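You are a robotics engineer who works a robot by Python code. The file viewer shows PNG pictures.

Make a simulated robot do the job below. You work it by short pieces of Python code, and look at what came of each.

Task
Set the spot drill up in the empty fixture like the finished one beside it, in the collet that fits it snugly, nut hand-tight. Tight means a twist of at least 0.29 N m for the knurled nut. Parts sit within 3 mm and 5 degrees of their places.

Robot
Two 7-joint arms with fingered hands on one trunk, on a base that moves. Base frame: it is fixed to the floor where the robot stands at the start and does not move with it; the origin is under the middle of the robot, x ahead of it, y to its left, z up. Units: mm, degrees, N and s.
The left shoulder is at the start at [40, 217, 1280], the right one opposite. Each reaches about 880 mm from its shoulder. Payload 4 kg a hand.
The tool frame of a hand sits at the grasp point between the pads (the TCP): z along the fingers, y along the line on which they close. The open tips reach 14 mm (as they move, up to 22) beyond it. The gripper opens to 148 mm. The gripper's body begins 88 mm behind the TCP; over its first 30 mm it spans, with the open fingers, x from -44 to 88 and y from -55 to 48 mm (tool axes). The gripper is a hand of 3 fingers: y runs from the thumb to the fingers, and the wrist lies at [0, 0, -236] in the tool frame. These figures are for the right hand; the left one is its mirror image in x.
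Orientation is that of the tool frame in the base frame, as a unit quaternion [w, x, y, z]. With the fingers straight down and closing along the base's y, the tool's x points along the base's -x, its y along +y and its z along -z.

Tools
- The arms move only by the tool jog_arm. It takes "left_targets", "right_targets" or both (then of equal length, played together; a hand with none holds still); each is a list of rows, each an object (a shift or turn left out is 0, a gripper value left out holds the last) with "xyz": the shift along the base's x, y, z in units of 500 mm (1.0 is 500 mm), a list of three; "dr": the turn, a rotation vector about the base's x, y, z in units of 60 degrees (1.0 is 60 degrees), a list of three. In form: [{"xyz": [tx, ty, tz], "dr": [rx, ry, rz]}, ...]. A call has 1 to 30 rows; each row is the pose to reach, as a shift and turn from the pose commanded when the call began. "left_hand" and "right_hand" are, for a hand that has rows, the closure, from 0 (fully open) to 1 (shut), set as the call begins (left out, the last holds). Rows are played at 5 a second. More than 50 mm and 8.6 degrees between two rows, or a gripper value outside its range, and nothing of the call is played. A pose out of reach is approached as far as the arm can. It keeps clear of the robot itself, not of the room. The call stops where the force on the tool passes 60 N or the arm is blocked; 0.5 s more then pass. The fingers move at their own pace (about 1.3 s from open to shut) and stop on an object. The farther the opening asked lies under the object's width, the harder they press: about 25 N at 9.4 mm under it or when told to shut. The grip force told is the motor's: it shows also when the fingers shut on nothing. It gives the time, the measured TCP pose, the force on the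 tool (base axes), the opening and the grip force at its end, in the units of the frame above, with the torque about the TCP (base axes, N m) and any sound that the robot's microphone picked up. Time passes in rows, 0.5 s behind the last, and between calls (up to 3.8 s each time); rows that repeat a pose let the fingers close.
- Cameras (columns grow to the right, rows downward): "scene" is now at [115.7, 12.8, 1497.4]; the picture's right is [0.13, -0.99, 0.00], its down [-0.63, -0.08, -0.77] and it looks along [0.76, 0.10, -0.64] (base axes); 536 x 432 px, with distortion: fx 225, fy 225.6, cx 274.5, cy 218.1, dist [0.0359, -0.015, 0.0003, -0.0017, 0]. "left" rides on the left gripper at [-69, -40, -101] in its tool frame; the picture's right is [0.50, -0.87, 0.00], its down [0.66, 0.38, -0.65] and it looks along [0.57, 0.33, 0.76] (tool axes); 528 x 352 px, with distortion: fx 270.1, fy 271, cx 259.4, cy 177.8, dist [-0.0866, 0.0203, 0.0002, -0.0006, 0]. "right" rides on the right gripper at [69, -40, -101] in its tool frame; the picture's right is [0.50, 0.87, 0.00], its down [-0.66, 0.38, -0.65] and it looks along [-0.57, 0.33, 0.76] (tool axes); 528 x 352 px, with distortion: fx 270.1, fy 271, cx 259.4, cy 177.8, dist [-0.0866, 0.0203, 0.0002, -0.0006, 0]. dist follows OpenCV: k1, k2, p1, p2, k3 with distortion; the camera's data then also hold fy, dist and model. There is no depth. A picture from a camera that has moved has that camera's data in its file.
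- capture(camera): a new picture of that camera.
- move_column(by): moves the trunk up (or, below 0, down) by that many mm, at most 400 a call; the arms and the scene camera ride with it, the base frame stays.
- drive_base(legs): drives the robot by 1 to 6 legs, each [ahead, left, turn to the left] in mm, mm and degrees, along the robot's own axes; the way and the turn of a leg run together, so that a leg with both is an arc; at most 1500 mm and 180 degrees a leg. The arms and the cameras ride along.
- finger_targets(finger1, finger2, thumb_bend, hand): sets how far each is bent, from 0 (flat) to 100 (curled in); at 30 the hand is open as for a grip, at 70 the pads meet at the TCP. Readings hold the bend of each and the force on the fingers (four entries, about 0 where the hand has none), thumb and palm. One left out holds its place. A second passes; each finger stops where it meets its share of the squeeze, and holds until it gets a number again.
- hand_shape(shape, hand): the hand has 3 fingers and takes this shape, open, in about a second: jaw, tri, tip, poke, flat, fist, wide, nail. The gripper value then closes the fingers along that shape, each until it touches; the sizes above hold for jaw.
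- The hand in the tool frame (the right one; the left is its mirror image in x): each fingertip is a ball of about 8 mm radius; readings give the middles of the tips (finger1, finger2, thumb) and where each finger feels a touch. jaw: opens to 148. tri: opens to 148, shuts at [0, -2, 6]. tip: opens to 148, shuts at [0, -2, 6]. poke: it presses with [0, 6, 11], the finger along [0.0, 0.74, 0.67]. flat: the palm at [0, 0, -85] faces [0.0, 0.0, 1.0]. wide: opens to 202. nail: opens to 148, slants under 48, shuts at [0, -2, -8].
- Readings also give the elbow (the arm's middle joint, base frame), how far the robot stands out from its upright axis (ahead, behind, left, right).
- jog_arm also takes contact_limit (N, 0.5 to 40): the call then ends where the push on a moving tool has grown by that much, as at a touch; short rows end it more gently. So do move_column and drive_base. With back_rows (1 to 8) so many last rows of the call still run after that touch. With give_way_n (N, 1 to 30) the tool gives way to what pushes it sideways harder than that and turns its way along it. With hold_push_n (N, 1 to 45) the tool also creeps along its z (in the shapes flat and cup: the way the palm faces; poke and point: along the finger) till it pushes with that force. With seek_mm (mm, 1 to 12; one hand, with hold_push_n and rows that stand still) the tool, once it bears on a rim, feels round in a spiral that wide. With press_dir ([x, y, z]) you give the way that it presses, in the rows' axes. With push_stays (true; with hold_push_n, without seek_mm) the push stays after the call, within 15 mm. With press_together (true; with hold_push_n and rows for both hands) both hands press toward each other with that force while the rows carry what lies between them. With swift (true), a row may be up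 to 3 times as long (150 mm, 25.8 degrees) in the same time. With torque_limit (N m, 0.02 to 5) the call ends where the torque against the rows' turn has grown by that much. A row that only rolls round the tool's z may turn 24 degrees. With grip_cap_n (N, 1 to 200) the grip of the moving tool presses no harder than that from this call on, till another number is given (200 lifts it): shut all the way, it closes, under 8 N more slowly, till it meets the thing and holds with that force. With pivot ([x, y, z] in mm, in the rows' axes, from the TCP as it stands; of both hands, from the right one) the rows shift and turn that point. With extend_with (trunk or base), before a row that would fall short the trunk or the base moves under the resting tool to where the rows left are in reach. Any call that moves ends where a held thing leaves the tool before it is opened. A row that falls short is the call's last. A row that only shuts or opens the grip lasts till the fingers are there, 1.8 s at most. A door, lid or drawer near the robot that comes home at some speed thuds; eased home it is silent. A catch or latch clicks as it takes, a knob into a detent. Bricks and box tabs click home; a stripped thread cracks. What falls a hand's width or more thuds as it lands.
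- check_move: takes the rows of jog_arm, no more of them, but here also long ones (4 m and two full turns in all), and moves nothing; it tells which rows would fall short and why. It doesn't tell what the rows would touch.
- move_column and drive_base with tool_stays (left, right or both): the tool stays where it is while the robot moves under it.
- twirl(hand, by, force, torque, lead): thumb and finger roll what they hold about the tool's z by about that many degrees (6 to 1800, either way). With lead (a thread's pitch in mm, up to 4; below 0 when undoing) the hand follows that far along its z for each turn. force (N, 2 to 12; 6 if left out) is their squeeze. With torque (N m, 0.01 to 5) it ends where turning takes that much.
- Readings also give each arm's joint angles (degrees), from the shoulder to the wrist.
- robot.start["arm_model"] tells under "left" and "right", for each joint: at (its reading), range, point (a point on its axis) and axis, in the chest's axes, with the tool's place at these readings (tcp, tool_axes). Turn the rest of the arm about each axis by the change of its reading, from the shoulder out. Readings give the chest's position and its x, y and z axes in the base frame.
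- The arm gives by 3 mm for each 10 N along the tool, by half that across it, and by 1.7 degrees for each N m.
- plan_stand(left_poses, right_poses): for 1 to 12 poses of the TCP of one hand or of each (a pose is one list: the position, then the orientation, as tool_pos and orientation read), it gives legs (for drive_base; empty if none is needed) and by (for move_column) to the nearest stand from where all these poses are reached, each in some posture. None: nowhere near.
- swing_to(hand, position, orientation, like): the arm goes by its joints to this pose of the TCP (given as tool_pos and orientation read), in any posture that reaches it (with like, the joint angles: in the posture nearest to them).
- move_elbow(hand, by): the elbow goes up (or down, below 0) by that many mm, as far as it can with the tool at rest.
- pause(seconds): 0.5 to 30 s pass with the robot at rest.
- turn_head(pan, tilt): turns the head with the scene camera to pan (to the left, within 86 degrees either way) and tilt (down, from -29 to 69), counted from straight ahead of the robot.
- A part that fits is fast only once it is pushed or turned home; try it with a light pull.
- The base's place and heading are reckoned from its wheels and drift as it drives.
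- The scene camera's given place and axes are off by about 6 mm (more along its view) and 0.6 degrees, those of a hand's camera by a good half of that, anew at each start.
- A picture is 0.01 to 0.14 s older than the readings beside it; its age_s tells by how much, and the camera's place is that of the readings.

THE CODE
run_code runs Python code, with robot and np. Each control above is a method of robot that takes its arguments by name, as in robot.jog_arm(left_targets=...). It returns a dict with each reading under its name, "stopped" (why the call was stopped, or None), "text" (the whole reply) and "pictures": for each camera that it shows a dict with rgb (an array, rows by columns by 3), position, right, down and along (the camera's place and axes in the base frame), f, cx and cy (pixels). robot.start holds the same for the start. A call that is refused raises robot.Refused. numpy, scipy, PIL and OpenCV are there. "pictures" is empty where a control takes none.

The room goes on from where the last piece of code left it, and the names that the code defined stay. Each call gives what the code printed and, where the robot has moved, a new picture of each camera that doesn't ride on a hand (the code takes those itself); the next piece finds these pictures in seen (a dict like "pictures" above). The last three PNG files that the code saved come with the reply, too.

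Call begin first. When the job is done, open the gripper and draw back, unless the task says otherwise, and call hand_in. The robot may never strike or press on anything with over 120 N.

Request:
begin()

```text
The code runs in /workdir/runs/start0.
time: 0.0
left_tool_pos: [333.2, 187.8, 1184.7]
left_orientation: [-0.001, 0.001, 1.0, -0.001]
left_force: [-0.7, -0.7, 0.7]
left_ft_torque: [0.05, 0.02, -0.02]
left_opening: 147.8
left_grasp_force: 0.0
left_shape: jaw
left_bend: [30.0, 30.0, 30.0]
left_finger forces: [0.1, 0.0, 0.0, 0.0, 0.0, 0.0]
left_fingertips: [[-71.5, 42.0, 6.5], [71.5, 41.1, 4.6], [-0.4, -82.0, 5.4]]
left_joint angles: [103.3, 45.4, -73.6, 132.7, -110.7, 127.6, -44.2]
left_elbow: [308.3, 458.7, 1352.0]
right_tool_pos: [446.7, -72.7, 1216.0]
right_orientation: [-0.001, 0.0, 1.0, 0.0]
right_force: [0.2, -0.1, 0.7]
right_ft_torque: [-0.02, -0.02, -0.01]
right_opening: 147.9
right_grasp_force: 0.2
right_shape: jaw
right_bend: [30.0, 30.0, 30.0]
right_finger forces: [0.1, 0.0, 0.0, 0.1, 0.0, 0.0]
right_fingertips: [[70.8, 41.7, 5.3], [-71.9, 40.6, 5.9], [0.1, -81.7, 5.4]]
right_joint angles: [110.3, 23.9, -85.4, 101.2, -111.4, 122.1, 127.5]
right_elbow: [364.1, -340.0, 1404.6]
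trunk travel left (down, up): [-450.0, 56.0]
robot x, y, heading: [-1.8, 0.2, 0.3]
stands out: [529.0, 276.0, 529.0, 397.0]
chest position: [5.7, -0.8, 1280.2]
chest axes: [[1.0, 0.0, -0.0044], [0.0, 1.0, -0.0006], [0.0044, 0.0006, 1.0]]
head pan, tilt: [7.5, 39.4]
at 0 s; pictures: scene
```

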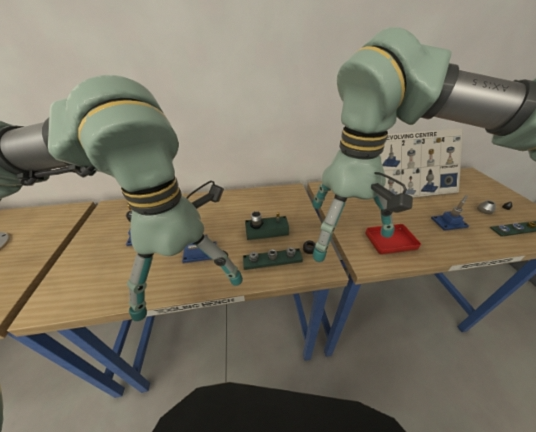

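```python
from PIL import Image
import cv2, json
print(robot.start.keys())
print(robot.start['arm_model'])
def save(p,name,s=2):
    im=Image.fromarray(p['rgb']); im=im.resize((im.width*s,im.height*s),Image.LANCZOS); im.save(name)
for c in ['left','right','scene']:
    r=robot.capture(camera=c)
    p=r['pictures'][c]
    print({k:v for k,v in p.items() if k!='rgb'})
    save(p,c+'.png')
```

```text
dict_keys(['stopped', 'text', 'time', 'left_tool_pos', 'left_orientation', 'left_force', 'left_ft_torque', 'left_opening', 'left_grasp_force', 'left_shape', 'left_bend', 'left_finger forces', 'left_fingertips', 'left_joint angles', 'left_elbow', 'right_tool_pos', 'right_orientation', 'right_force', 'right_ft_torque', 'right_opening', 'right_grasp_force', 'right_shape', 'right_bend', 'right_finger forces', 'right_fingertips', 'right_joint angles', 'right_elbow', 'trunk travel left (down, up)', 'robot x, y, heading', 'stands out', 'chest position', 'chest axes', 'head pan, tilt', 'pictures', 'arm_model'])
{'left': {'at': [103.32, 45.45, -73.6, 132.69, -110.73, 127.62, -44.22], 'range': [[-66.0, 170.0], [-23.0, 147.0], [-147.0, 147.0], [2.0, 144.0], [-164.0, 164.0], [-164.0, 164.0], [-172.0, 172.0]], 'point': [[34.4, 145.6, 1.1], [34.4, 215.8, 1.1], [109.1, 293.8, 19.2], [301.5, 455.8, 74.4], [326.7, 370.9, 105.4], [322.5, 186.1, 144.6], [322.8, 186.1, 89.6]], 'axis': [[0.0, -1.0, -0.0006], [-0.2346, -0.0006, 0.9721], [-0.682, -0.7125, -0.165], [0.4207, -0.1976, -0.8854], [0.0226, 0.978, -0.2075], [0.6169, 0.6042, 0.5044], [-0.0069, 0.0001, 1.0]], 'slides': [False, False, False, False, False, False, False], 'tcp': [324.1, 186.1, -91.1], 'tool_axes': [[-1.0, -0.0005, -0.0069], [-0.0005, 1.0, -0.0001], [0.0069, -0.0001, -1.0]]}, 'right': {'at': [110.28, 23.88, -85.4, 101.17, -111.37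, 122.11, 127.5], 'range': [[-66.0, 170.0], [-23.0, 147.0], [-147.0, 147.0], [2.0, 144.0], [-164.0, 164.0], [-164.0, 164.0], [-172.0, 172.0]], 'point': [[34.4, -147.2, 0.9], [34.4, -217.3, 0.8], [128.2, -261.7, 36.0], [357.7, -337.9, 124.4], [400.7, -258.0, 148.6], [434.2, -74.3, 177.1], [434.6, -74.3, 122.1]], 'axis': [[0.0, -1.0, -0.0006], [0.3507, 0.0006, -0.9365], [0.8563, -0.405, 0.3205], [-0.38, -0.0739, 0.922], [0.1772, 0.9725, 0.151], [-0.5236, 0.6878, -0.5028], [0.007, 0.0014, -1.0]], 'slides': [False, False, False, False, False, False, False], 'tcp': [435.8, -74.0, -58.6], 'tool_axes': [[-1.0, 0.0001, -0.007], [0.0001, 1.0, 0.0014], [0.007, 0.0014, -1.0]]}}
{'position': array([ 403.2,  147.4, 1285.1]), 'right': array([-0.4995, -0.8664,  0.0021]), 'down': array([-0.6541,  0.3788,  0.6547]), 'along': array([-0.568 ,  0.3256, -0.7558]), 'f': 270.1, 'cx': 259.4, 'cy': 177.8, 'fy': 271.0, 'dist': array([-0.0866,  0.0203,  0.0002, -0.0006,  0.    ]), 'model': 'radial', 'age_s': 0.029}
{'position': array([ 376.1, -111.3, 1318.5]), 'right': array([-0.5003,  0.8658,  0.0015]), 'down': array([0.6563, 0.378 , 0.6531]), 'along': array([ 0.5648,  0.3277, -0.7574]), 'f': 270.1, 'cx': 259.4, 'cy': 177.8, 'fy': 271.0, 'dist': array([-0.0866,  0.0203,  0.0002, -0.0006,  0.    ]), 'model': 'radial', 'age_s': 0.029}
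{'position': array([ 115.7,   12.8, 1497.4]), 'right': array([ 0.1312, -0.9914,  0.    ]), 'down': array([-0.6324, -0.0837, -0.7701]), 'along': array([ 0.7635,  0.101 , -0.6379]), 'f': 225.0, 'cx': 274.5, 'cy': 218.1, 'fy': 225.6, 'dist': array([ 0.0359, -0.015 ,  0.0003, -0.0017,  0.    ]), 'model': 'radial', 'age_s': 0.037}
at 0 s; pictures: left.png, right.png, scene.png
```

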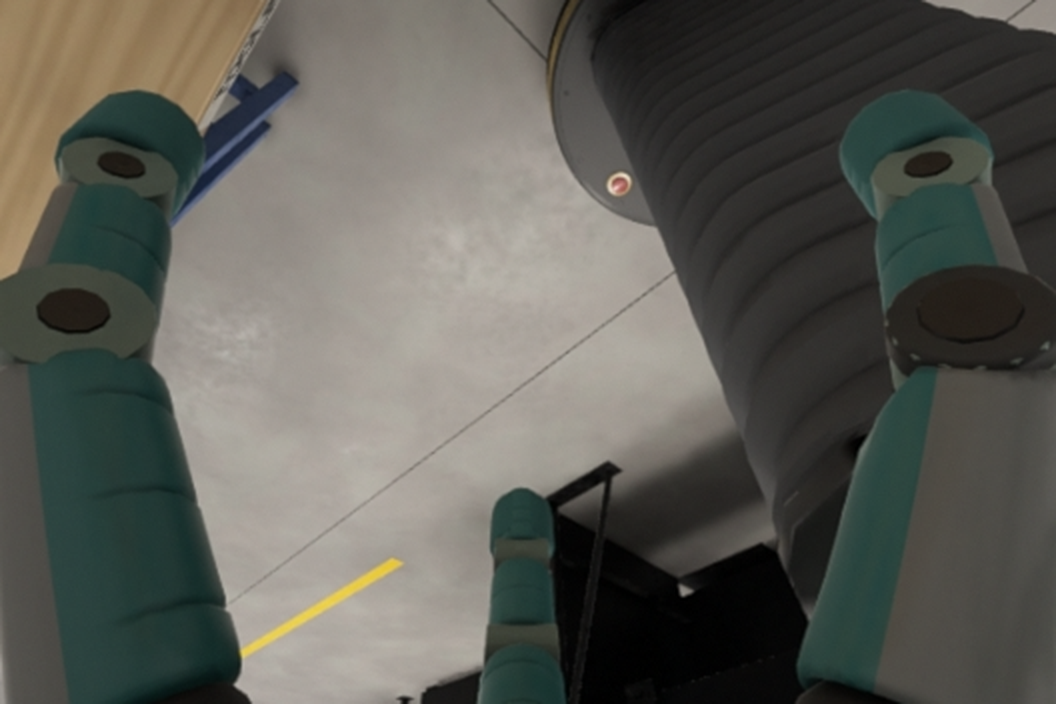

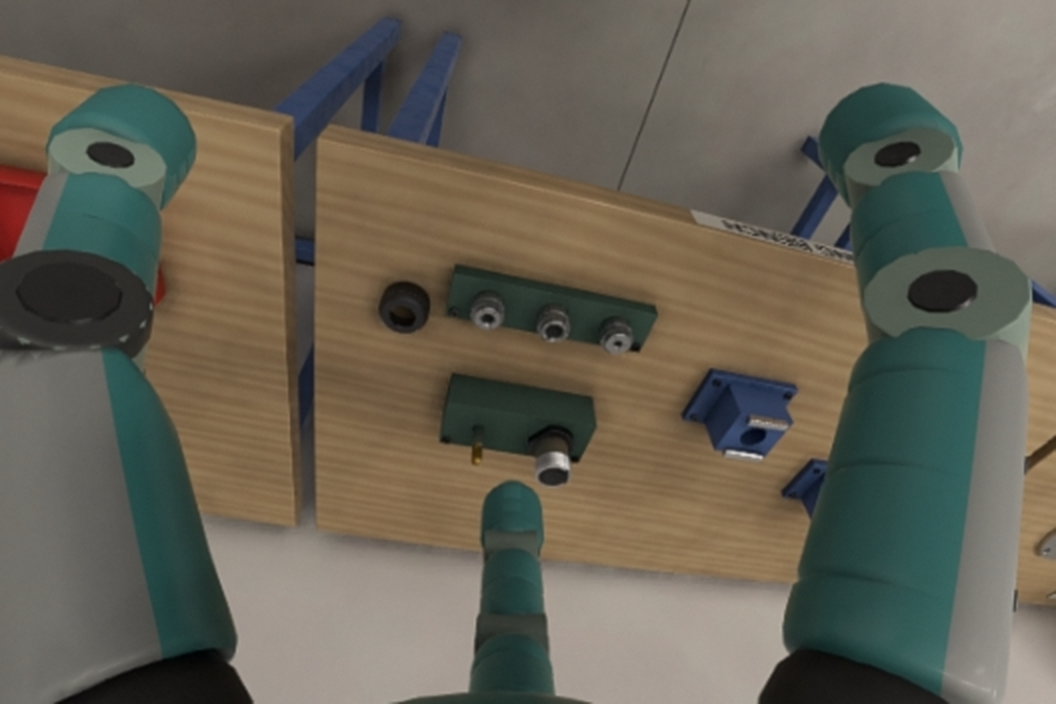

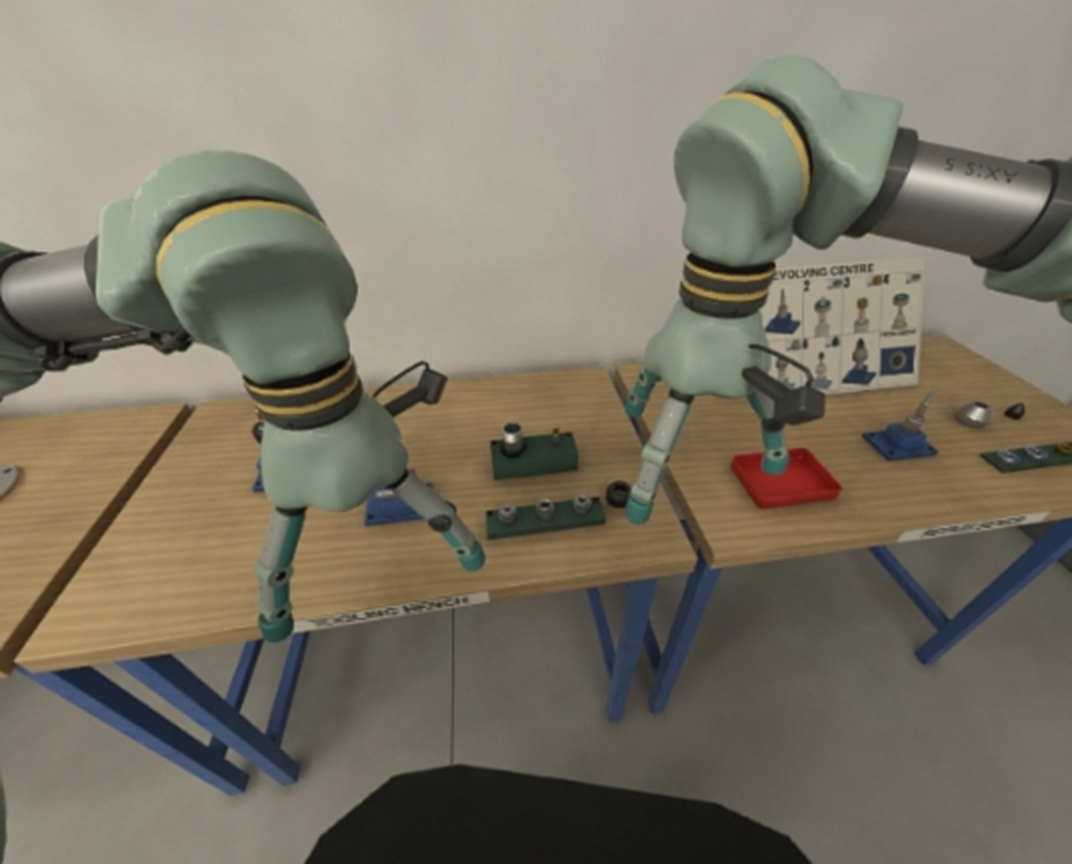

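```python
from scipy.spatial.transform import Rotation as Rot
def cap(c):
    return robot.capture(camera=c)['pictures'][c]
def Kd(p):
    return np.array([[p['f'],0,p['cx']],[0,p.get('fy',p['f']),p['cy']],[0,0,1.]]),np.array(p['dist'],float)
def Rc(p): 
    M=np.array([p['right'],p['down'],p['along']],float).T
    u,s,vt=np.linalg.svd(M); return u@vt
def ray(p,uv):
    K,d=Kd(p)
    n=cv2.undistortPointsIter(np.array([[uv]],float),K,d,None,None,(3,50,1e-9))[0,0]
    v=Rc(p)@np.array([n[0],n[1],1.]); return np.array(p['position'],float),v/np.linalg.norm(v)
def proj(p,X):
    K,d=Kd(p); X=np.atleast_2d(np.array(X,float))
    Xc=(X-p['position'])@Rc(p)
    uv,_=cv2.projectPoints(Xc,np.zeros(3),np.zeros(3),K,d)
    return uv[:,0,:]
def onz(p,uv,z):
    o,v=ray(p,uv); return o+v*(z-o[2])/v[2]
def tri(obs):
    A=np.zeros((3,3));b=np.zeros(3);rs=[]
    for p,uv in obs:
        o,v=ray(p,uv);M=np.eye(3)-np.outer(v,v);A+=M;b+=M@o;rs.append((o,M))
    X=np.linalg.solve(A,b)
    return X,[round(float(np.linalg.norm(M@(X-o))),2) for o,M in rs]
def crop(p,name,c,half=60,s=8,grid=True):
    rgb=p['rgb'];H,W=rgb.shape[:2]
    hx,hy=(half,half) if np.isscalar(half) else half
    x0=int(max(0,min(W-2*hx,c[0]-hx)));y0=int(max(0,min(H-2*hy,c[1]-hy)))
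    im=cv2.resize(rgb[y0:y0+2*hy,x0:x0+2*hx],None,fx=s,fy=s,interpolation=cv2.INTER_CUBIC)
    im=np.ascontiguousarray(im)
    if grid:
        for x in range((x0//10+1)*10,x0+2*hx,10):
            X=int((x-x0+.5)*s);cv2.line(im,(X,0),(X,8),(255,255,0),1);cv2.putText(im,str(x),(X-12,20),0,0.4,(255,255,0),1)
        for y in range((y0//10+1)*10,y0+2*hy,10):
            Y=int((y-y0+.5)*s);cv2.line(im,(0,Y),(8,Y),(255,255,0),1);cv2.putText(im,str(y),(10,Y+4),0,0.4,(255,255,0),1)
    Image.fromarray(im).save(name); return x0,y0,s
np.set_printoptions(precision=2,suppress=True)
pr=cap('right');ps=cap('scene')
for n,a,b in [('nut',(403,313),(617,489)),('c1',(486,315),(582,501)),('c2',(553,329),(545,506)),('c3',(617,340),(507,511)),('holder',(553,476),(511,427)),('drill',(477,461),(556,430)),('corner',(318,127),(697,562))]:
    print(n,tri([(pr,np.array(a)/2),(ps,np.array(b)/2)]))
```

```text
nut (array([744.45, -42.54, 845.69]), [5.55, 5.55])
c1 (array([676.09,  24.88, 879.41]), [2.62, 2.62])
c2 (array([654.2 ,  90.79, 882.35]), [1.29, 1.29])
c3 (array([632.21, 155.78, 883.96]), [1.49, 1.49])
holder (array([799.28, 179.27, 939.66]), [1.54, 1.54])
drill (array([819.36,  91.81, 931.99]), [3.72, 3.72])
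corner (array([ 588.85, -179.42,  855.03]), [6.63, 6.63])
at 0 s; pictures: none, as the robot has not moved
```

```python
S={}
def upd(r):
    global S
    for k,v in r.items():
        if k!='pictures': S[k]=v
    return r
upd(robot.start)
def q2R(q): return Rot.from_quat([q[1],q[2],q[3],q[0]])
def R2q(R):
    q=R.as_quat(); return [float(q[3]),float(q[0]),float(q[1]),float(q[2])]
def pose(h): return np.array(S[h+'_tool_pos'],float),q2R(S[h+'_orientation'])
DOWN=q2R([0,0,1,0])
def Rz(a): return Rot.from_euler('z',a,degrees=True)
def rowsto(dp,drv,step=40,astep=7.5,n=None):
    dp=np.array(dp,float);drv=np.array(drv,float)
    if n is None: n=int(max(1,np.ceil(np.linalg.norm(dp)/step),np.ceil(np.linalg.norm(drv)/astep)))
    return [{'xyz':(dp*(i+1)/n/500).tolist(),'dr':(drv*(i+1)/n/60).tolist()} for i in range(n)]
def brief(h,r=None):
    r=r or S
    p,R=pose(h)
    M=R.as_matrix()
    print(f"[{h}] t={S['time']} stop={S.get('stopped')} p={p} z={M[:,2].round(3).tolist()} yaw={np.degrees(np.arctan2(-M[0,1],M[1,1])):.1f} F={S[h+'_force']} T={S[h+'_ft_torque']} open={S[h+'_opening']} gf={S[h+'_grasp_force']} ff={S[h+'_finger forces']}")
def jog(h,rows,grip=None,**kw):
    a={h+'_targets':rows}
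    if grip is not None: a[h+'_hand']=grip
    a.update(kw)
    return upd(robot.jog_arm(**a))
def rel(h,dp=(0,0,0),drv=(0,0,0),step=40,astep=7.5,n=None,grip=None,hold=0,quiet=False,**kw):
    rows=rowsto(dp,drv,step,astep,n)
    rows+= [rows[-1]]*hold
    r=jog(h,rows,grip,**kw)
    if not quiet: brief(h)
    return r
def delta(h,p,R=None):
    p0,R0=pose(h)
    dp=np.array(p,float)-p0 if p is not None else np.zeros(3)
    drv=np.degrees((R*R0.inv()).as_rotvec()) if R is not None else np.zeros(3)
    return dp,drv
def goto(h,p,R=None,step=40,astep=7.5,quiet=False,**kw):
    dp,drv=delta(h,p,R)
    n=int(max(1,np.ceil(np.linalg.norm(dp)/step),np.ceil(np.linalg.norm(drv)/astep)))
    if n>30:
        r=rel(h,dp*.5,drv*.5,step,astep,quiet=True,**kw)
        if r['stopped']: brief(h); return r
        return goto(h,p,R,step,astep,quiet,**kw)
    return rel(h,dp,drv,step,astep,quiet=quiet,**kw)
def chk(h,p,R=None):
    dp,drv=delta(h,p,R)
    r=robot.check_move(**{h+'_targets':rowsto(dp,drv,n=10)})
    print(r['text']); return r
chk('left',[300,480,1200],DOWN)
r=goto('left',[300,480,1200],DOWN)
print(r['text'])
```

```text
every row is in reach
left fingertips at the last pose, as now bent (base frame): [[371.0, 520.0, 1195.0], [229.0, 520.0, 1195.0], [300.0, 397.0, 1195.0]]
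[left] t=3.1 stop=None p=[ 301.3  478.6 1201.6] z=[-0.002, -0.002, -1.0] yaw=-0.1 F=[0.5, 0.1, 0.9] T=[0.0, -0.01, 0.0] open=147.8 gf=0.1 ff=[0.1, 0.0, 0.1, 0.0, 0.0, 0.0]
time: 3.1
left_tool_pos: [301.3, 478.6, 1201.6]
left_orientation: [-0.001, 0.001, 1.0, -0.001]
left_force: [0.5, 0.1, 0.9]
left_ft_torque: [0.0, -0.01, 0.0]
left_opening: 147.8
left_grasp_force: 0.1
left_shape: jaw
left_bend: [30.0, 30.0, 30.0]
left_finger forces: [0.1, 0.0, 0.1, 0.0, 0.0, 0.0]
left_fingertips: [[-71.5, 42.0, 6.5], [71.5, 41.1, 4.6], [-0.4, -82.0, 5.4]]
left_joint angles: [125.5, 88.2, -94.0, 116.1, -145.7, 161.4, -129.9]
left_elbow: [77.3, 581.2, 1304.8]
right_tool_pos: [447.5, -73.1, 1215.3]
right_orientation: [-0.002, 0.0, 1.0, 0.0]
right_force: [0.9, -0.5, -0.2]
right_ft_torque: [0.01, 0.02, -0.02]
right_opening: 147.9
right_grasp_force: 0.1
right_shape: jaw
right_bend: [30.0, 30.0, 30.0]
right_finger forces: [0.0, 0.0, 0.0, 0.0, 0.0, 0.1]
right_fingertips: [[70.8, 41.7, 5.3], [-71.9, 40.6, 5.9], [0.1, -81.7, 5.4]]
right_joint angles: [110.2, 23.9, -85.5, 101.0, -111.4, 122.1, 127.3]
right_elbow: [366.5, -338.7, 1402.5]
left joints allow a turn about the tool's z of: [40.0, -300.0]
trunk travel left (down, up): [-450.0, 56.0]
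robot x, y, heading: [-1.8, 0.2, 0.3]
stands out: [529.0, 276.0, 648.0, 396.0]
chest position: [4.1, 1.0, 1279.2]
chest axes: [[1.0, 0.0, -0.0036], [0.0, 1.0, -0.0016], [0.0036, 0.0016, 1.0]]
head pan, tilt: [7.5, 39.4]
at 3 s; pictures: scene
```

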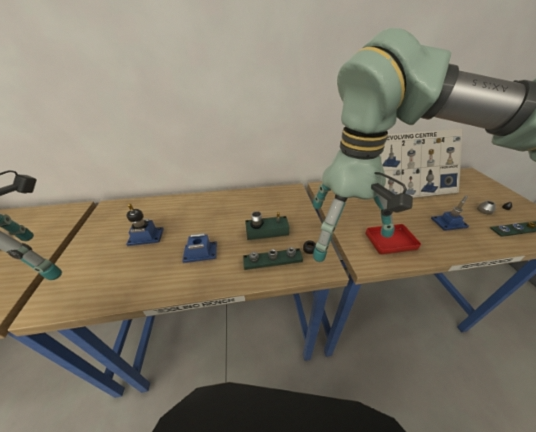

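```python
ps=seen['scene']
crop(ps,'a.png',(220,235),(110,50),5)
for n,uv in [('emptyfix',(199,252)),('finished',(145,238)),('edgeL',(10,333)),('edgeR',(348,281)),('backL',(97,203)),('backR',(304,185)),('nut',(309,249))]:
    print(n,onz(ps,uv,850))
```

```text
emptyfix [652.83 374.09 850.  ]
finished [697.18 616.92 850.  ]
edgeL [304.42 771.19 850.  ]
edgeR [ 595.15 -172.58  850.  ]
backL [890.62 976.12 850.  ]
backR [1193.79   -6.88  850.  ]
nut [722.83 -40.7  850.  ]
at 3 s; pictures: a.png
```

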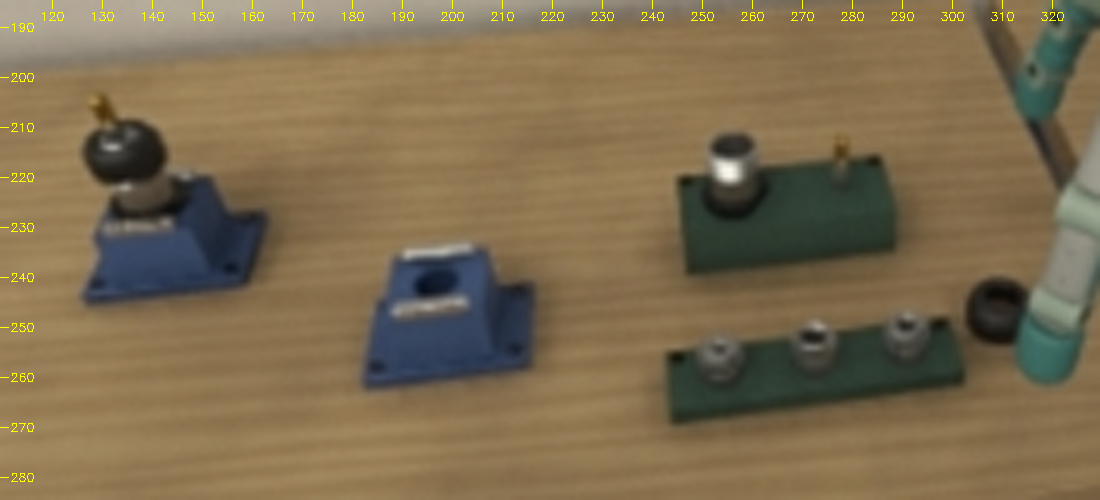

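```python
r=upd(robot.drive_base(legs=[[0,0,17],[0,150,0],[215,0,0]]))
print(r['text'])
```

```text
time: 7.6
left_tool_pos: [320.7, 743.6, 1200.3]
left_orientation: [-0.003, -0.14, 0.99, -0.001]
left_force: [0.2, -0.2, -0.2]
left_ft_torque: [0.02, -0.02, 0.01]
left_opening: 147.8
left_grasp_force: 0.0
left_shape: jaw
left_bend: [30.0, 30.0, 30.0]
left_finger forces: [0.0, 0.0, 0.0, 0.0, 0.0, 0.0]
left_fingertips: [[-71.5, 42.0, 6.5], [71.5, 41.1, 4.6], [-0.4, -82.0, 5.4]]
left_joint angles: [125.5, 88.1, -94.0, 116.1, -145.7, 161.3, -129.9]
left_elbow: [75.4, 779.3, 1299.9]
right_tool_pos: [613.9, 255.5, 1215.6]
right_orientation: [-0.003, -0.14, 0.99, -0.002]
right_force: [0.6, -0.6, -0.3]
right_ft_torque: [-0.02, 0.02, 0.0]
right_opening: 147.9
right_grasp_force: 0.1
right_shape: jaw
right_bend: [30.0, 30.0, 30.0]
right_finger forces: [0.0, 0.0, 0.0, 0.0, 0.1, 0.0]
right_fingertips: [[70.8, 41.7, 5.3], [-71.9, 40.6, 5.9], [0.1, -81.7, 5.4]]
right_joint angles: [110.2, 23.9, -85.6, 100.9, -111.4, 122.1, 127.1]
right_elbow: [602.8, -21.8, 1403.3]
trunk travel left (down, up): [-450.0, 56.0]
robot x, y, heading: [165.9, 197.9, 15.9]
stands out: [531.0, 276.0, 648.0, 396.0]
chest position: [169.5, 204.0, 1279.3]
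chest axes: [[0.9607, 0.2775, -0.0052], [-0.2775, 0.9607, -0.0017], [0.0045, 0.0031, 1.0]]
head pan, tilt: [7.5, 39.4]
at 8 s; pictures: scene
```

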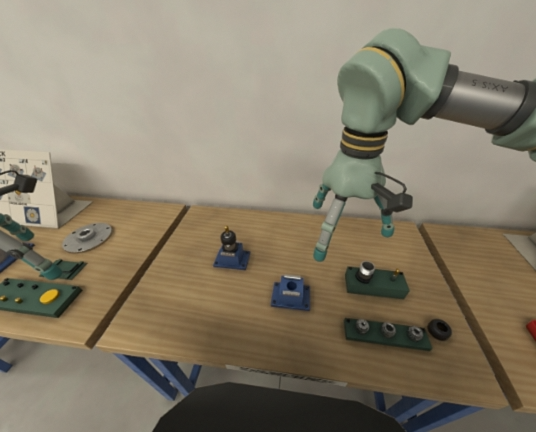

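```python
TH=17.0
def B(u,v,z): 
    c,s=np.cos(np.radians(TH)),np.sin(np.radians(TH)); return np.array([u*c-v*s,u*s+v*c,z])
def iB(X):
    c,s=np.cos(np.radians(TH)),np.sin(np.radians(TH)); return np.array([X[0]*c+X[1]*s,-X[0]*s+X[1]*c,X[2]])
def D(yaw): return Rz(yaw)*DOWN
r=upd(robot.turn_head(pan=-8,tilt=48))
chk('right',B(640,-110,1060),D(TH-30))
r=goto('right',B(620,-110,1060),D(TH-30))
print(S['right_joint angles'],S.get('right joints allow a turn about the tool\'s z of'))
P={}
P['s1']=cap('right');save(P['s1'],'a.png')
```

```text
every row is in reach
right fingertips at the last pose, as now bent (base frame): [[583.0, 137.0, 1055.0], [722.0, 105.0, 1055.0], [625.0, 1.0, 1055.0]]
[right] t=11.4 stop=None p=[ 621.    75.  1062.9] z=[-0.004, 0.002, -1.0] yaw=-13.1 F=[-0.5, 0.0, -0.7] T=[0.0, 0.0, -0.01] open=147.9 gf=0.2 ff=[0.0, 0.0, 0.0, 0.0, 0.0, 0.1]
[91.4, 54.7, -88.0, 123.7, -124.2, 112.4, 151.4] [50.0, -330.0]
at 11 s; pictures: scene, a.png
```

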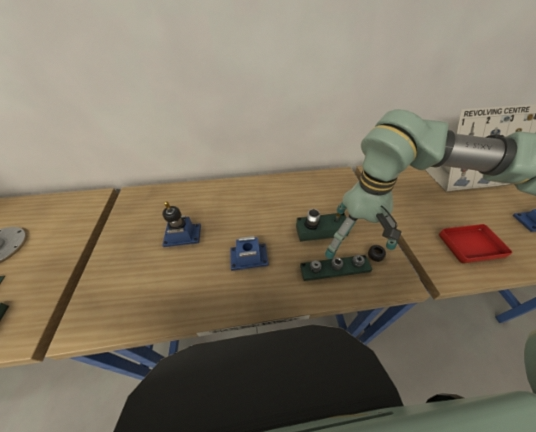

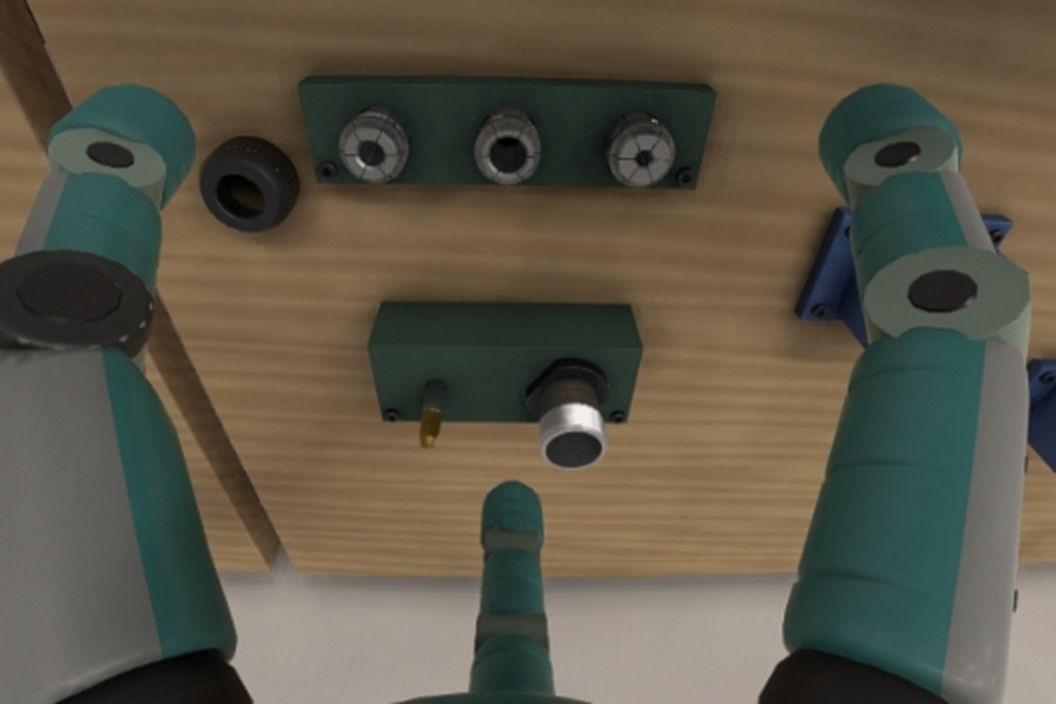

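```python
r=goto('right',B(700,-110,1030),D(TH-30))
r=goto('right',B(700,-110,1030),D(TH-30))
P['s2']=cap('right');save(P['s2'],'a.png')
r=goto('right',B(570,-110,980),D(TH-30))
P['s3']=cap('right');save(P['s3'],'b.png')
```

```text
[right] t=12.7 stop=None p=[ 702.6   99.6 1030. ] z=[0.003, -0.008, -1.0] yaw=-12.9 F=[0.0, -0.5, -0.2] T=[0.02, 0.02, -0.01] open=147.9 gf=0.0 ff=[0.0, 0.1, 0.0, 0.0, 0.0, 0.0]
[right] t=13.2 stop=None p=[ 701.3   99.5 1028.1] z=[0.002, 0.002, -1.0] yaw=-12.9 F=[-0.8, 0.4, -0.7] T=[0.01, -0.01, 0.0] open=147.9 gf=0.1 ff=[0.1, 0.0, 0.0, 0.0, 0.0, 0.1]
[right] t=14.6 stop=None p=[580.   60.3 979.7] z=[0.002, 0.002, -1.0] yaw=-12.9 F=[-0.4, -0.1, -0.4] T=[-0.01, 0.0, 0.0] open=147.9 gf=0.0 ff=[0.0, 0.0, 0.1, 0.1, 0.0, 0.1]
at 15 s; pictures: scene, a.png, b.png
```

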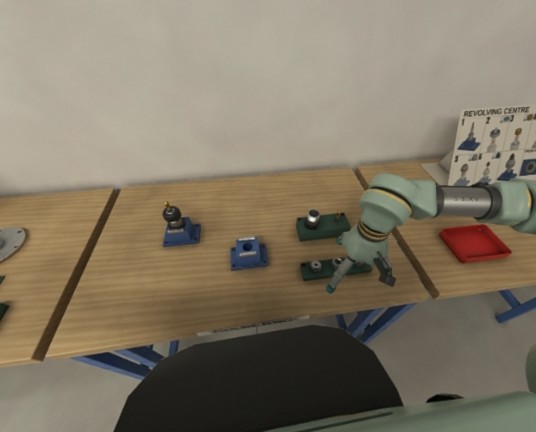

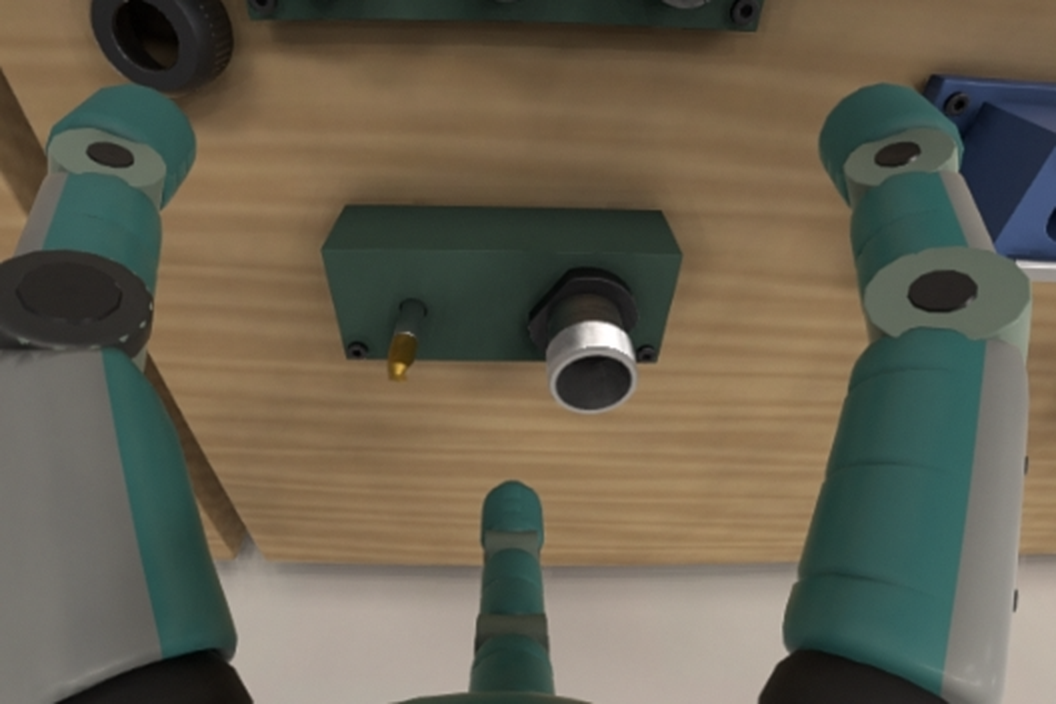

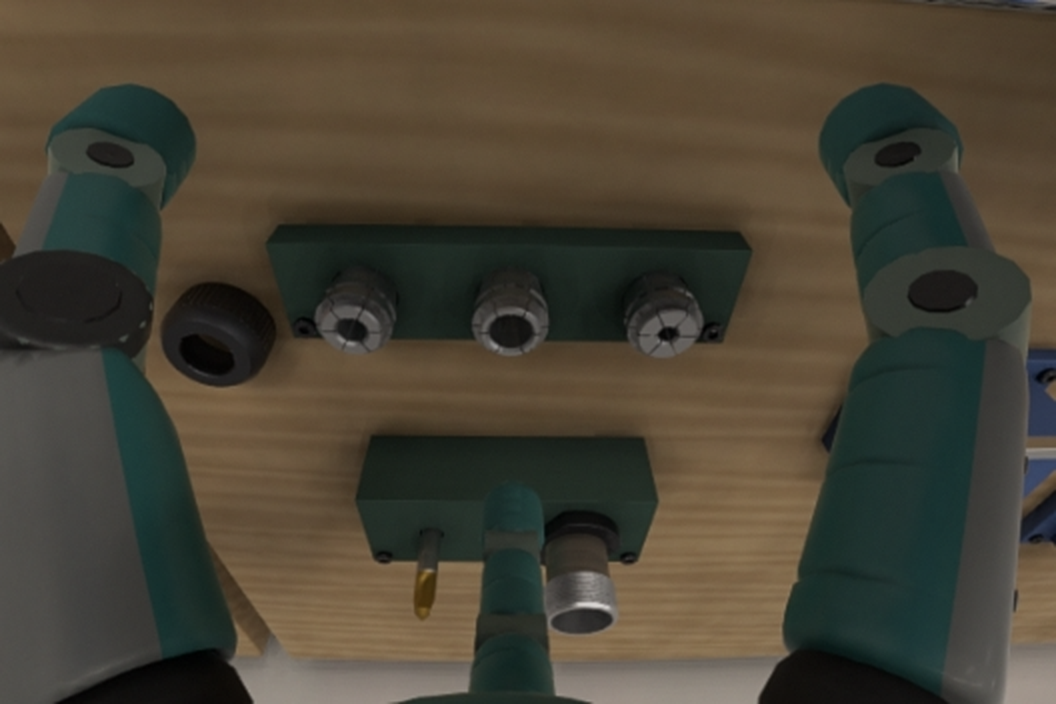

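```python
def T2(name,**kw):
    X,e=tri([(P[k],(np.array(v)+.5)/2-.5) for k,v in kw.items()]);print(name,X,'bench',iB(X),e);return X
T2('c1',s1=(371,153),s3=(352,329));T2('c2',s1=(507,154),s3=(511,331));T2('c3',s1=(644,158),s3=(668,333))
T2('holder',s1=(573,449),s2=(593,383),s3=(583,620))
T2('drilltip',s1=(427,447),s2=(397,379),s3=(422,618))
T2('drillbase',s1=(436,388),s2=(413,308),s3=(431,535))
T2('nut',s1=(241,196),s2=(147,34),s3=(207,354))
T2('blk top near R',s1=(368,345),s2=(322,249),s3=(356,498))
T2('blk top near L',s1=(643,348),s2=(682,253),s3=(658,501))
T2('blk bot near R',s1=(381,302),s2=(346,205),s3=(372,435))
T2('blk bot near L',s1=(630,305),s2=(662,210),s3=(645,438))
T2('rack top near R',s1=(298,83),s3=(266,241))
T2('rack top near L',s1=(716,92),s3=(751,250))
T2('rack bot near L',s1=(708,85),s3=(739,232))
crop(P['s2'],'a.png',(250,160),(100,65),5)
crop(P['s3'],'b.png',(220,160),(150,45),4)
```

```text
c1 [652.2   11.88 907.36] bench [ 627.18 -179.32  907.36] [0.46, 0.46]
c2 [633.77  74.62 908.09] bench [ 627.89 -113.94  908.09] [0.66, 0.66]
c3 [616.3  137.91 907.13] bench [629.69 -48.3  907.13] [0.26, 0.26]
holder [769.85 155.36 960.57] bench [781.63 -76.51 960.57] [1.14, 0.6, 0.73]
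drilltip [793.31  73.24 960.1 ] bench [ 780.06 -161.91  960.1 ] [0.93, 0.58, 0.36]
drillbase [790.93  72.5  912.18] bench [ 777.56 -161.91  912.18] [0.6, 0.63, 0.03]
nut [703.37 -57.06 889.24] bench [ 655.95 -260.21  889.24] [0.48, 0.41, 0.26]
blk top near R [772.02  25.49 908.16] bench [ 745.74 -201.34  908.16] [0.69, 0.32, 0.38]
blk top near L [723.9  187.58 909.49] bench [747.11 -32.26 909.49] [0.4, 0.3, 0.11]
blk bot near R [771.66  25.2  862.49] bench [ 745.31 -201.51  862.49] [1.07, 0.48, 0.6]
blk bot near L [724.34 187.83 863.25] bench [747.6  -32.15 863.25] [1.0, 0.4, 0.67]
rack top near R [638.47 -32.47 879.99] bench [ 601.08 -217.72  879.99] [0.33, 0.33]
rack top near L [581.81 166.71 880.97] bench [605.13 -10.68 880.97] [0.08, 0.08]
rack bot near L [582.64 168.21 862.56] bench [606.36  -9.48 862.56] [0.13, 0.13]
at 15 s; pictures: a.png, b.png
```

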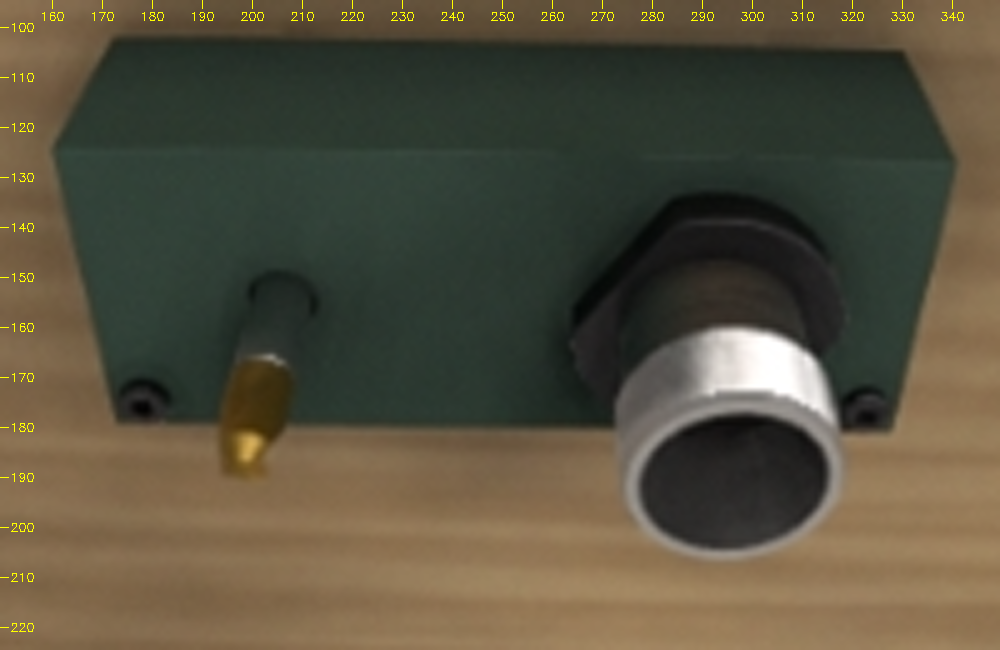

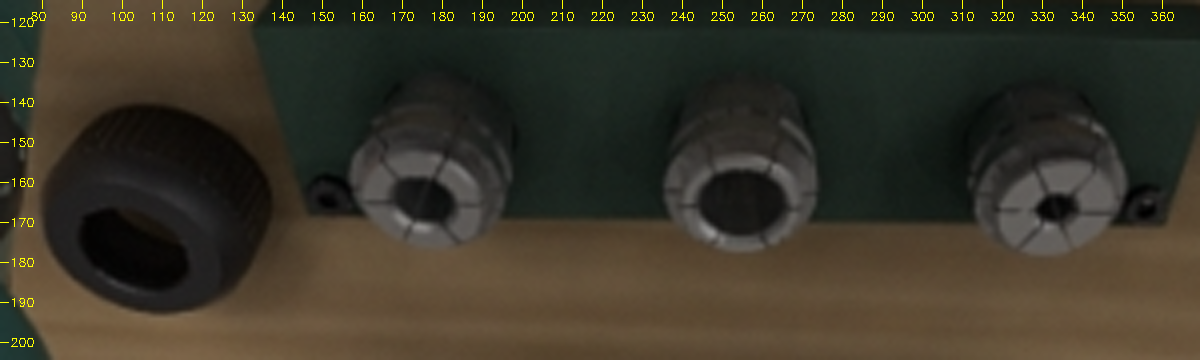

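```python
def width(p,a,b,X):
    # width between pixels a,b at depth of X
    d=(np.array(X)-p['position'])@p['along']
    pts=[]
    for uv in (a,b):
        o,v=ray(p,uv);pts.append(o+v*d/(v@p['along']))
    return round(float(np.linalg.norm(pts[0]-pts[1])),2)
print('c1',width(P['s3'],(167.5,164),(183.5,164),[652.2,11.9,907]))
print('c2',width(P['s3'],(244,165),(266.5,165),[633.8,74.6,907]),width(P['s3'],(235.5,163),(274,163),[633.8,74.6,902]))
print('c3',width(P['s3'],(328.5,166),(338.5,166),[616.3,137.9,907]))
print('drill',width(P['s2'],(194,174),(207.8,175),[792,73,943]))
print('holder',width(P['s2'],(274,190),(318,190),[770,155,960]),width(P['s2'],(277.5,190),(315.5,190),[770,155,960]))
print('nut',width(P['s3'],(80.5,166),(137.5,166),[703,-57,878]))
r=goto('right',B(600,-50,1050),D(TH-30),quiet=True)
r=goto('right',B(620,140,1050),D(TH-30),hold=2)
P['f1']=cap('right');save(P['f1'],'a.png')
r=goto('right',B(690,140,1020),D(TH-30),hold=2)
P['f2']=cap('right');save(P['f2'],'b.png')
```

```text
c1 13.42
c2 18.49 32.18
c3 8.43
drill 12.72
holder 38.47 33.23
nut 59.51
[right] t=17.6 stop=None p=[ 554.   314.1 1047.8] z=[-0.003, 0.006, -1.0] yaw=-13.0 F=[-0.2, 0.4, -0.1] T=[0.01, -0.01, -0.05] open=147.9 gf=0.1 ff=[0.0, 0.1, 0.0, 0.1, 0.1, 0.0]
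[right] t=18.8 stop=None p=[ 617.9  334.5 1017.7] z=[-0.002, -0.004, -1.0] yaw=-12.9 F=[-0.3, -0.2, -0.3] T=[-0.01, 0.0, 0.0] open=147.9 gf=0.1 ff=[0.0, 0.0, 0.1, 0.1, 0.1, 0.0]
at 19 s; pictures: scene, a.png, b.png
```

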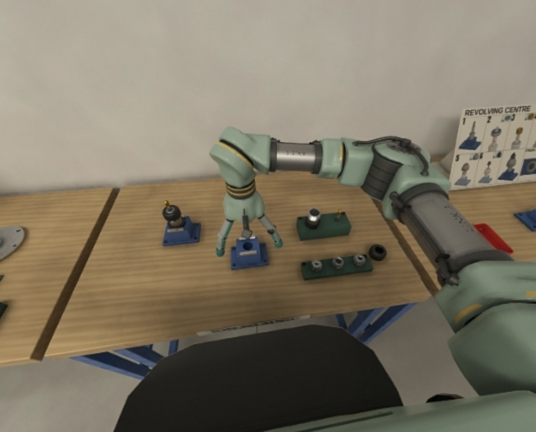

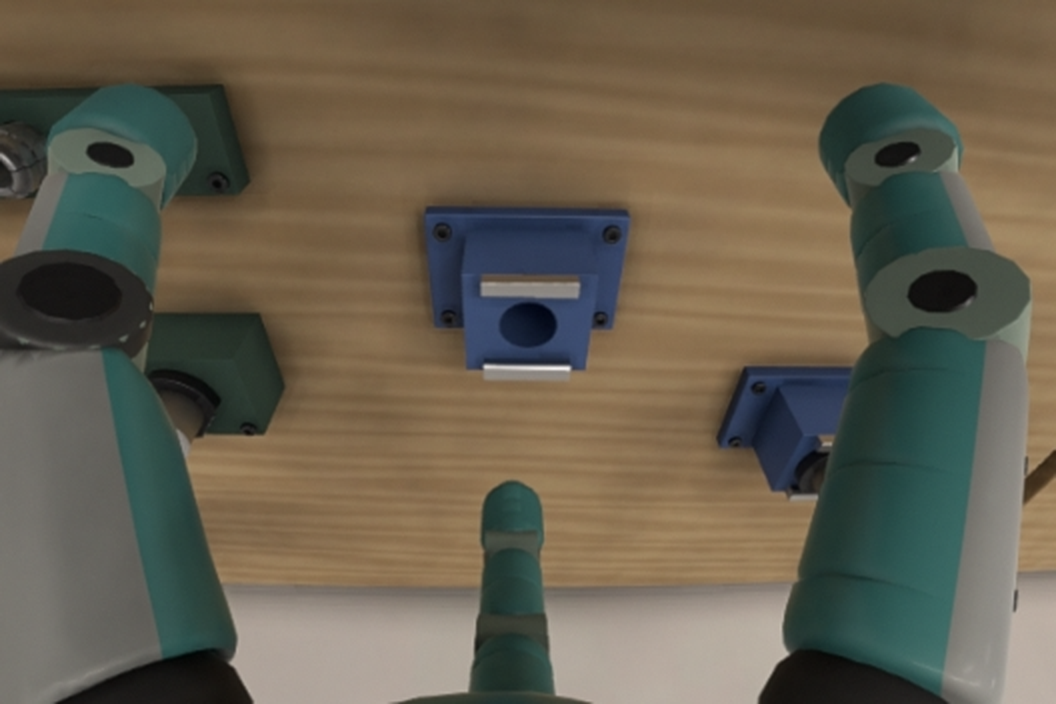

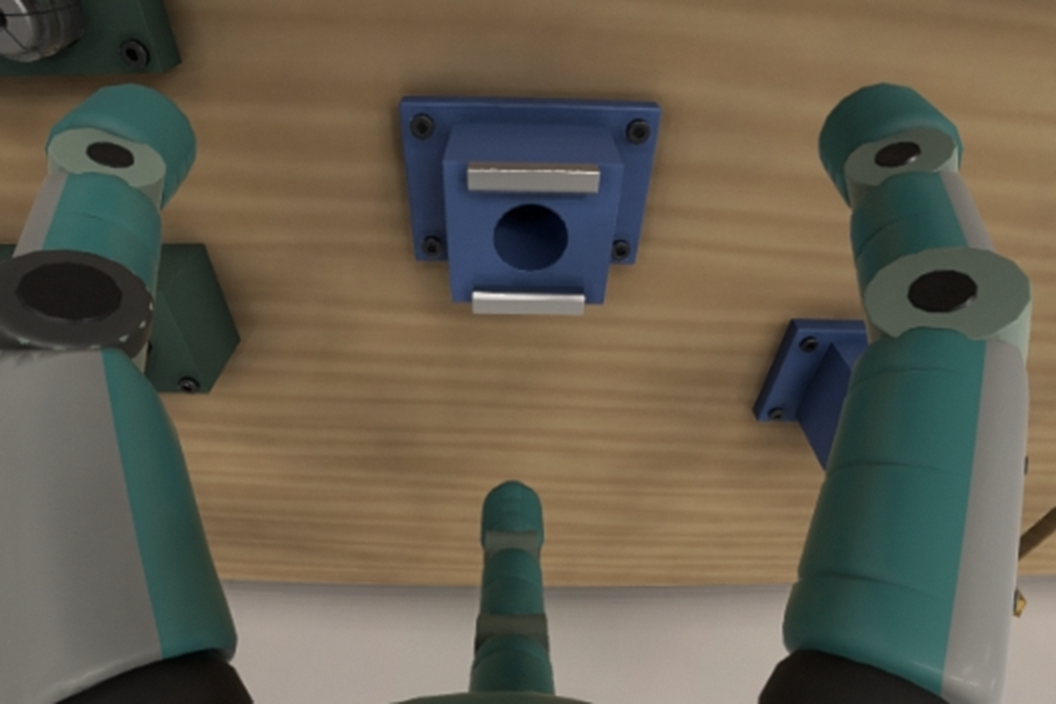

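```python
T2('hole',f1=(528,325),f2=(531,237))
T2('jaw near R',f1=(481,297),f2=(468,190));T2('jaw near L',f1=(579,298),f2=(599,193))
T2('jaw far R',f1=(484,380),f2=(473,314));T2('jaw far L',f1=(570,380),f2=(584,315))
T2('plate near R',f1=(424,213),f2=(400,103));T2('plate near L',f1=(629,216),f2=(660,108))
T2('fin plate near R',f1=(744,372),f2=(790,324));T2('fin plate far R',f1=(719,444),f2=(756,418))
CAMT={'left':(np.array([-69,-40,-101.]),np.array([[0.50,-0.87,0],[0.66,0.38,-0.65],[0.57,0.33,0.76]]).T),
      'right':(np.array([69,-40,-101.]),np.array([[0.50,0.87,0],[-0.66,0.38,-0.65],[-0.57,0.33,0.76]]).T)}
def campose(h,T,dist,az,el,roll=0):
    # camera looks at T along azimuth az, pitched down by el; picture upside down
    a,e=np.radians(az),np.radians(el)
    al=np.array([np.cos(a)*np.cos(e),np.sin(a)*np.cos(e),-np.sin(e)])
    dn=np.array([np.cos(a)*np.sin(e),np.sin(a)*np.sin(e),np.cos(e)])
    rt=np.cross(dn,al)
    M=Rot.from_rotvec(al*np.radians(roll)).as_matrix()@np.array([rt,dn,al]).T
    c,Mc=CAMT[h];u,s,vt=np.linalg.svd(Mc);Mc=u@vt
    Rt=M@Mc.T
    C=np.array(T)-dist*al
    return C-Rt@c,Rot.from_matrix(Rt)
for az,el in [(17,25),(-10,20),(-30,15)]:
    p,R=campose('left',B(815,380,970),250,az,el)
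    print(iB(p),R.as_matrix()[:,2])
    print(robot.plan_stand(left_poses=[list(p)+R2q(R)])['text'])
```

```text
hole [643.14 347.83 920.31] bench [716.74 144.6  920.31] [1.41, 1.41]
jaw near R [628.05 318.19 927.18] bench [693.63 120.66 927.18] [1.28, 1.28]
jaw near L [613.26 364.61 929.82] bench [693.06 169.38 929.82] [1.39, 1.39]
jaw far R [686.8  334.63 922.35] bench [754.63 119.21 922.35] [1.12, 1.12]
jaw far L [668.56 380.61 927.57] bench [750.63 168.51 927.57] [1.29, 1.29]
plate near R [625.18 280.16 861.66] bench [679.78  85.14 861.66] [1.28, 1.28]
plate near L [590.11 392.21 868.81] bench [679.   202.54 868.81] [1.37, 1.37]
fin plate near R [674.39 519.49 871.59] bench [796.81 299.62 871.59] [0.64, 0.64]
fin plate far R [747.53 542.42 874.01] bench [873.45 300.17 874.01] [1.35, 1.35]
[ 702.68  379.83 1016.43] [ 0.39  0.12 -0.91]
legs: []
by: 0.0
[ 711.62  432.49 1006.46] [ 0.48 -0.08 -0.87]
legs: []
by: 0.0
[733.94 466.68 996.22] [ 0.49 -0.28 -0.83]
legs: []
by: 0.0
at 19 s; pictures: scene
```

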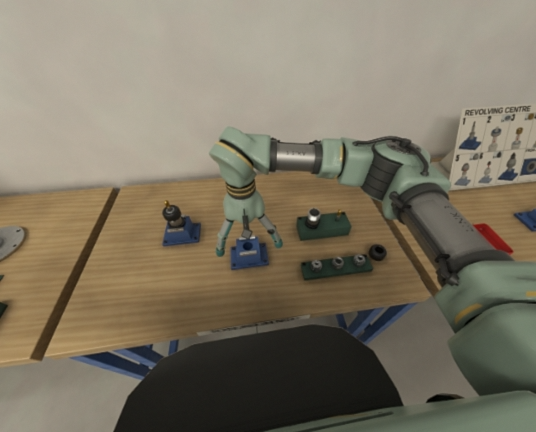

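```python
r=goto('right',B(650,-50,1060),D(TH-30),hold=1)
p,R=campose('left',B(835,360,970),280,10,30)
print(iB(p))
r=upd(robot.swing_to(hand='left',position=list(p+[0,0,80]),orientation=R2q(R)))
brief('left');print(S['left_joint angles'],S['left_elbow'])
r=goto('left',p,R,hold=2)
P['l1']=cap('left');save(P['l1'],'a.png')
```

```text
[right] t=20.5 stop=None p=[ 635.5  143.5 1061.9] z=[0.002, -0.002, -1.0] yaw=-12.9 F=[0.2, 0.4, 0.2] T=[-0.02, 0.02, 0.01] open=147.9 gf=0.1 ff=[0.1, 0.0, 0.1, 0.0, 0.0, 0.0]
[ 702.15  376.14 1041.04]
[left] t=27.1 stop=None p=[ 561.3  565.3 1121.2] z=[0.325, 0.057, -0.944] yaw=-141.7 F=[1.2, 0.3, 0.4] T=[-0.04, 0.0, 0.0] open=147.8 gf=0.1 ff=[0.1, 0.0, 0.0, 0.0, 0.0, 0.1]
[80.8, 51.3, -62.8, 122.7, -146.1, 125.5, 135.6] [305.7, 745.5, 1249.3]
[left] t=28.3 stop=None p=[ 562.1  565.2 1040.1] z=[0.325, 0.058, -0.944] yaw=-141.2 F=[0.3, -0.6, 0.4] T=[-0.01, -0.02, -0.01] open=147.8 gf=0.1 ff=[0.0, 0.1, 0.0, 0.0, 0.1, 0.0]
at 28 s; pictures: scene, a.png
```

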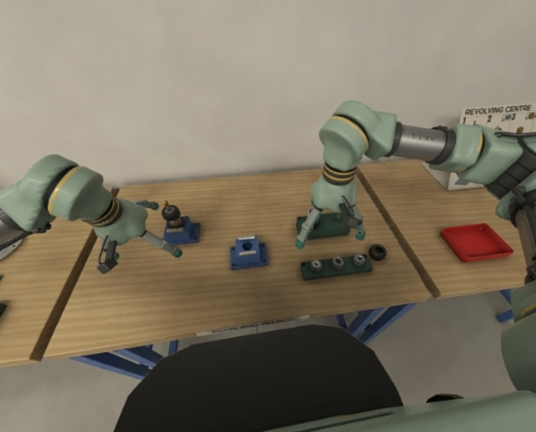

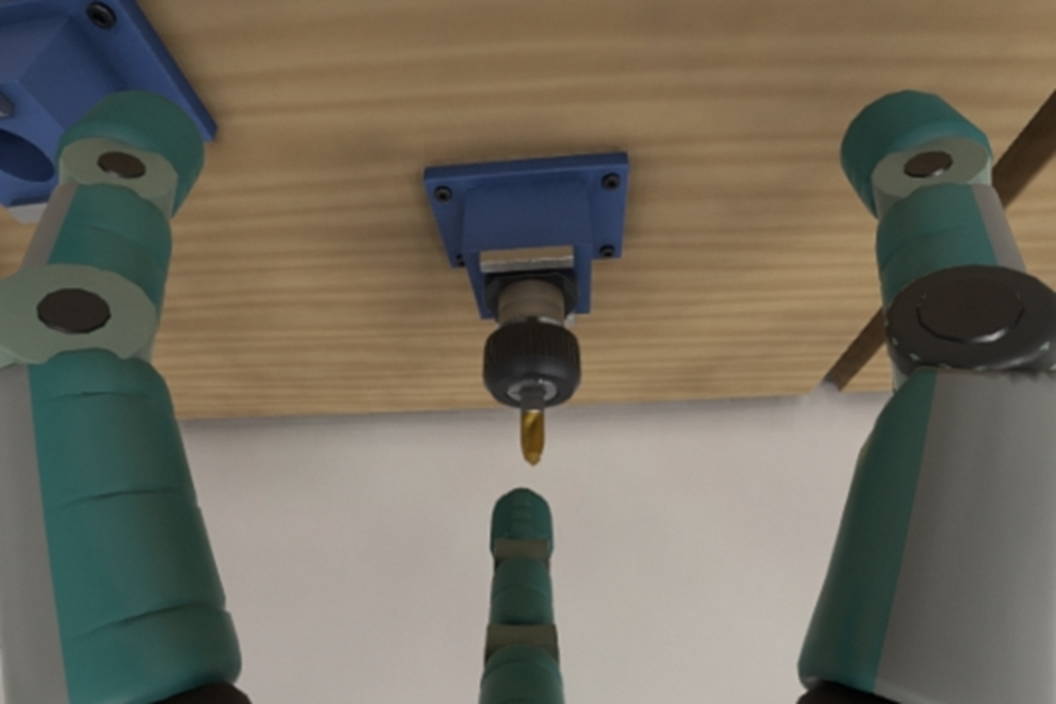

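```python
p,R=campose('left',B(835,360,965),240,10,5)
print(iB(p))
chk('left',p,R)
r=goto('left',p,R,hold=2,step=20,astep=5)
P['l2']=cap('left');save(P['l2'],'a.png')
crop(P['l2'],'b.png',(264,176),(80,110),5)
```

```text
[724.35 373.42 969.34]
left hand would fall short: row 8, 9, 10 (row 8: joint 5, 7 at its end (1 is at the shoulder); short by 8.0 mm and 3.0 degrees; another posture of the arm reaches the last pose; with extend_with the robot looks for a place from which the rows are in reach)
left fingertips at the last pose, as now bent (base frame): [[571.0, 494.0, 937.0], [645.0, 579.0, 1023.0], [546.0, 634.0, 937.0]]
[left] t=30.0 stop=None p=[575.  568.2 992.9] z=[0.579, 0.1, -0.809] yaw=-145.1 F=[0.0, 0.0, 0.0] T=[0.02, 0.0, -0.01] open=147.8 gf=0.1 ff=[0.1, 0.0, 0.0, 0.0, 0.0, 0.0]
at 30 s; pictures: scene, a.png, b.png
```

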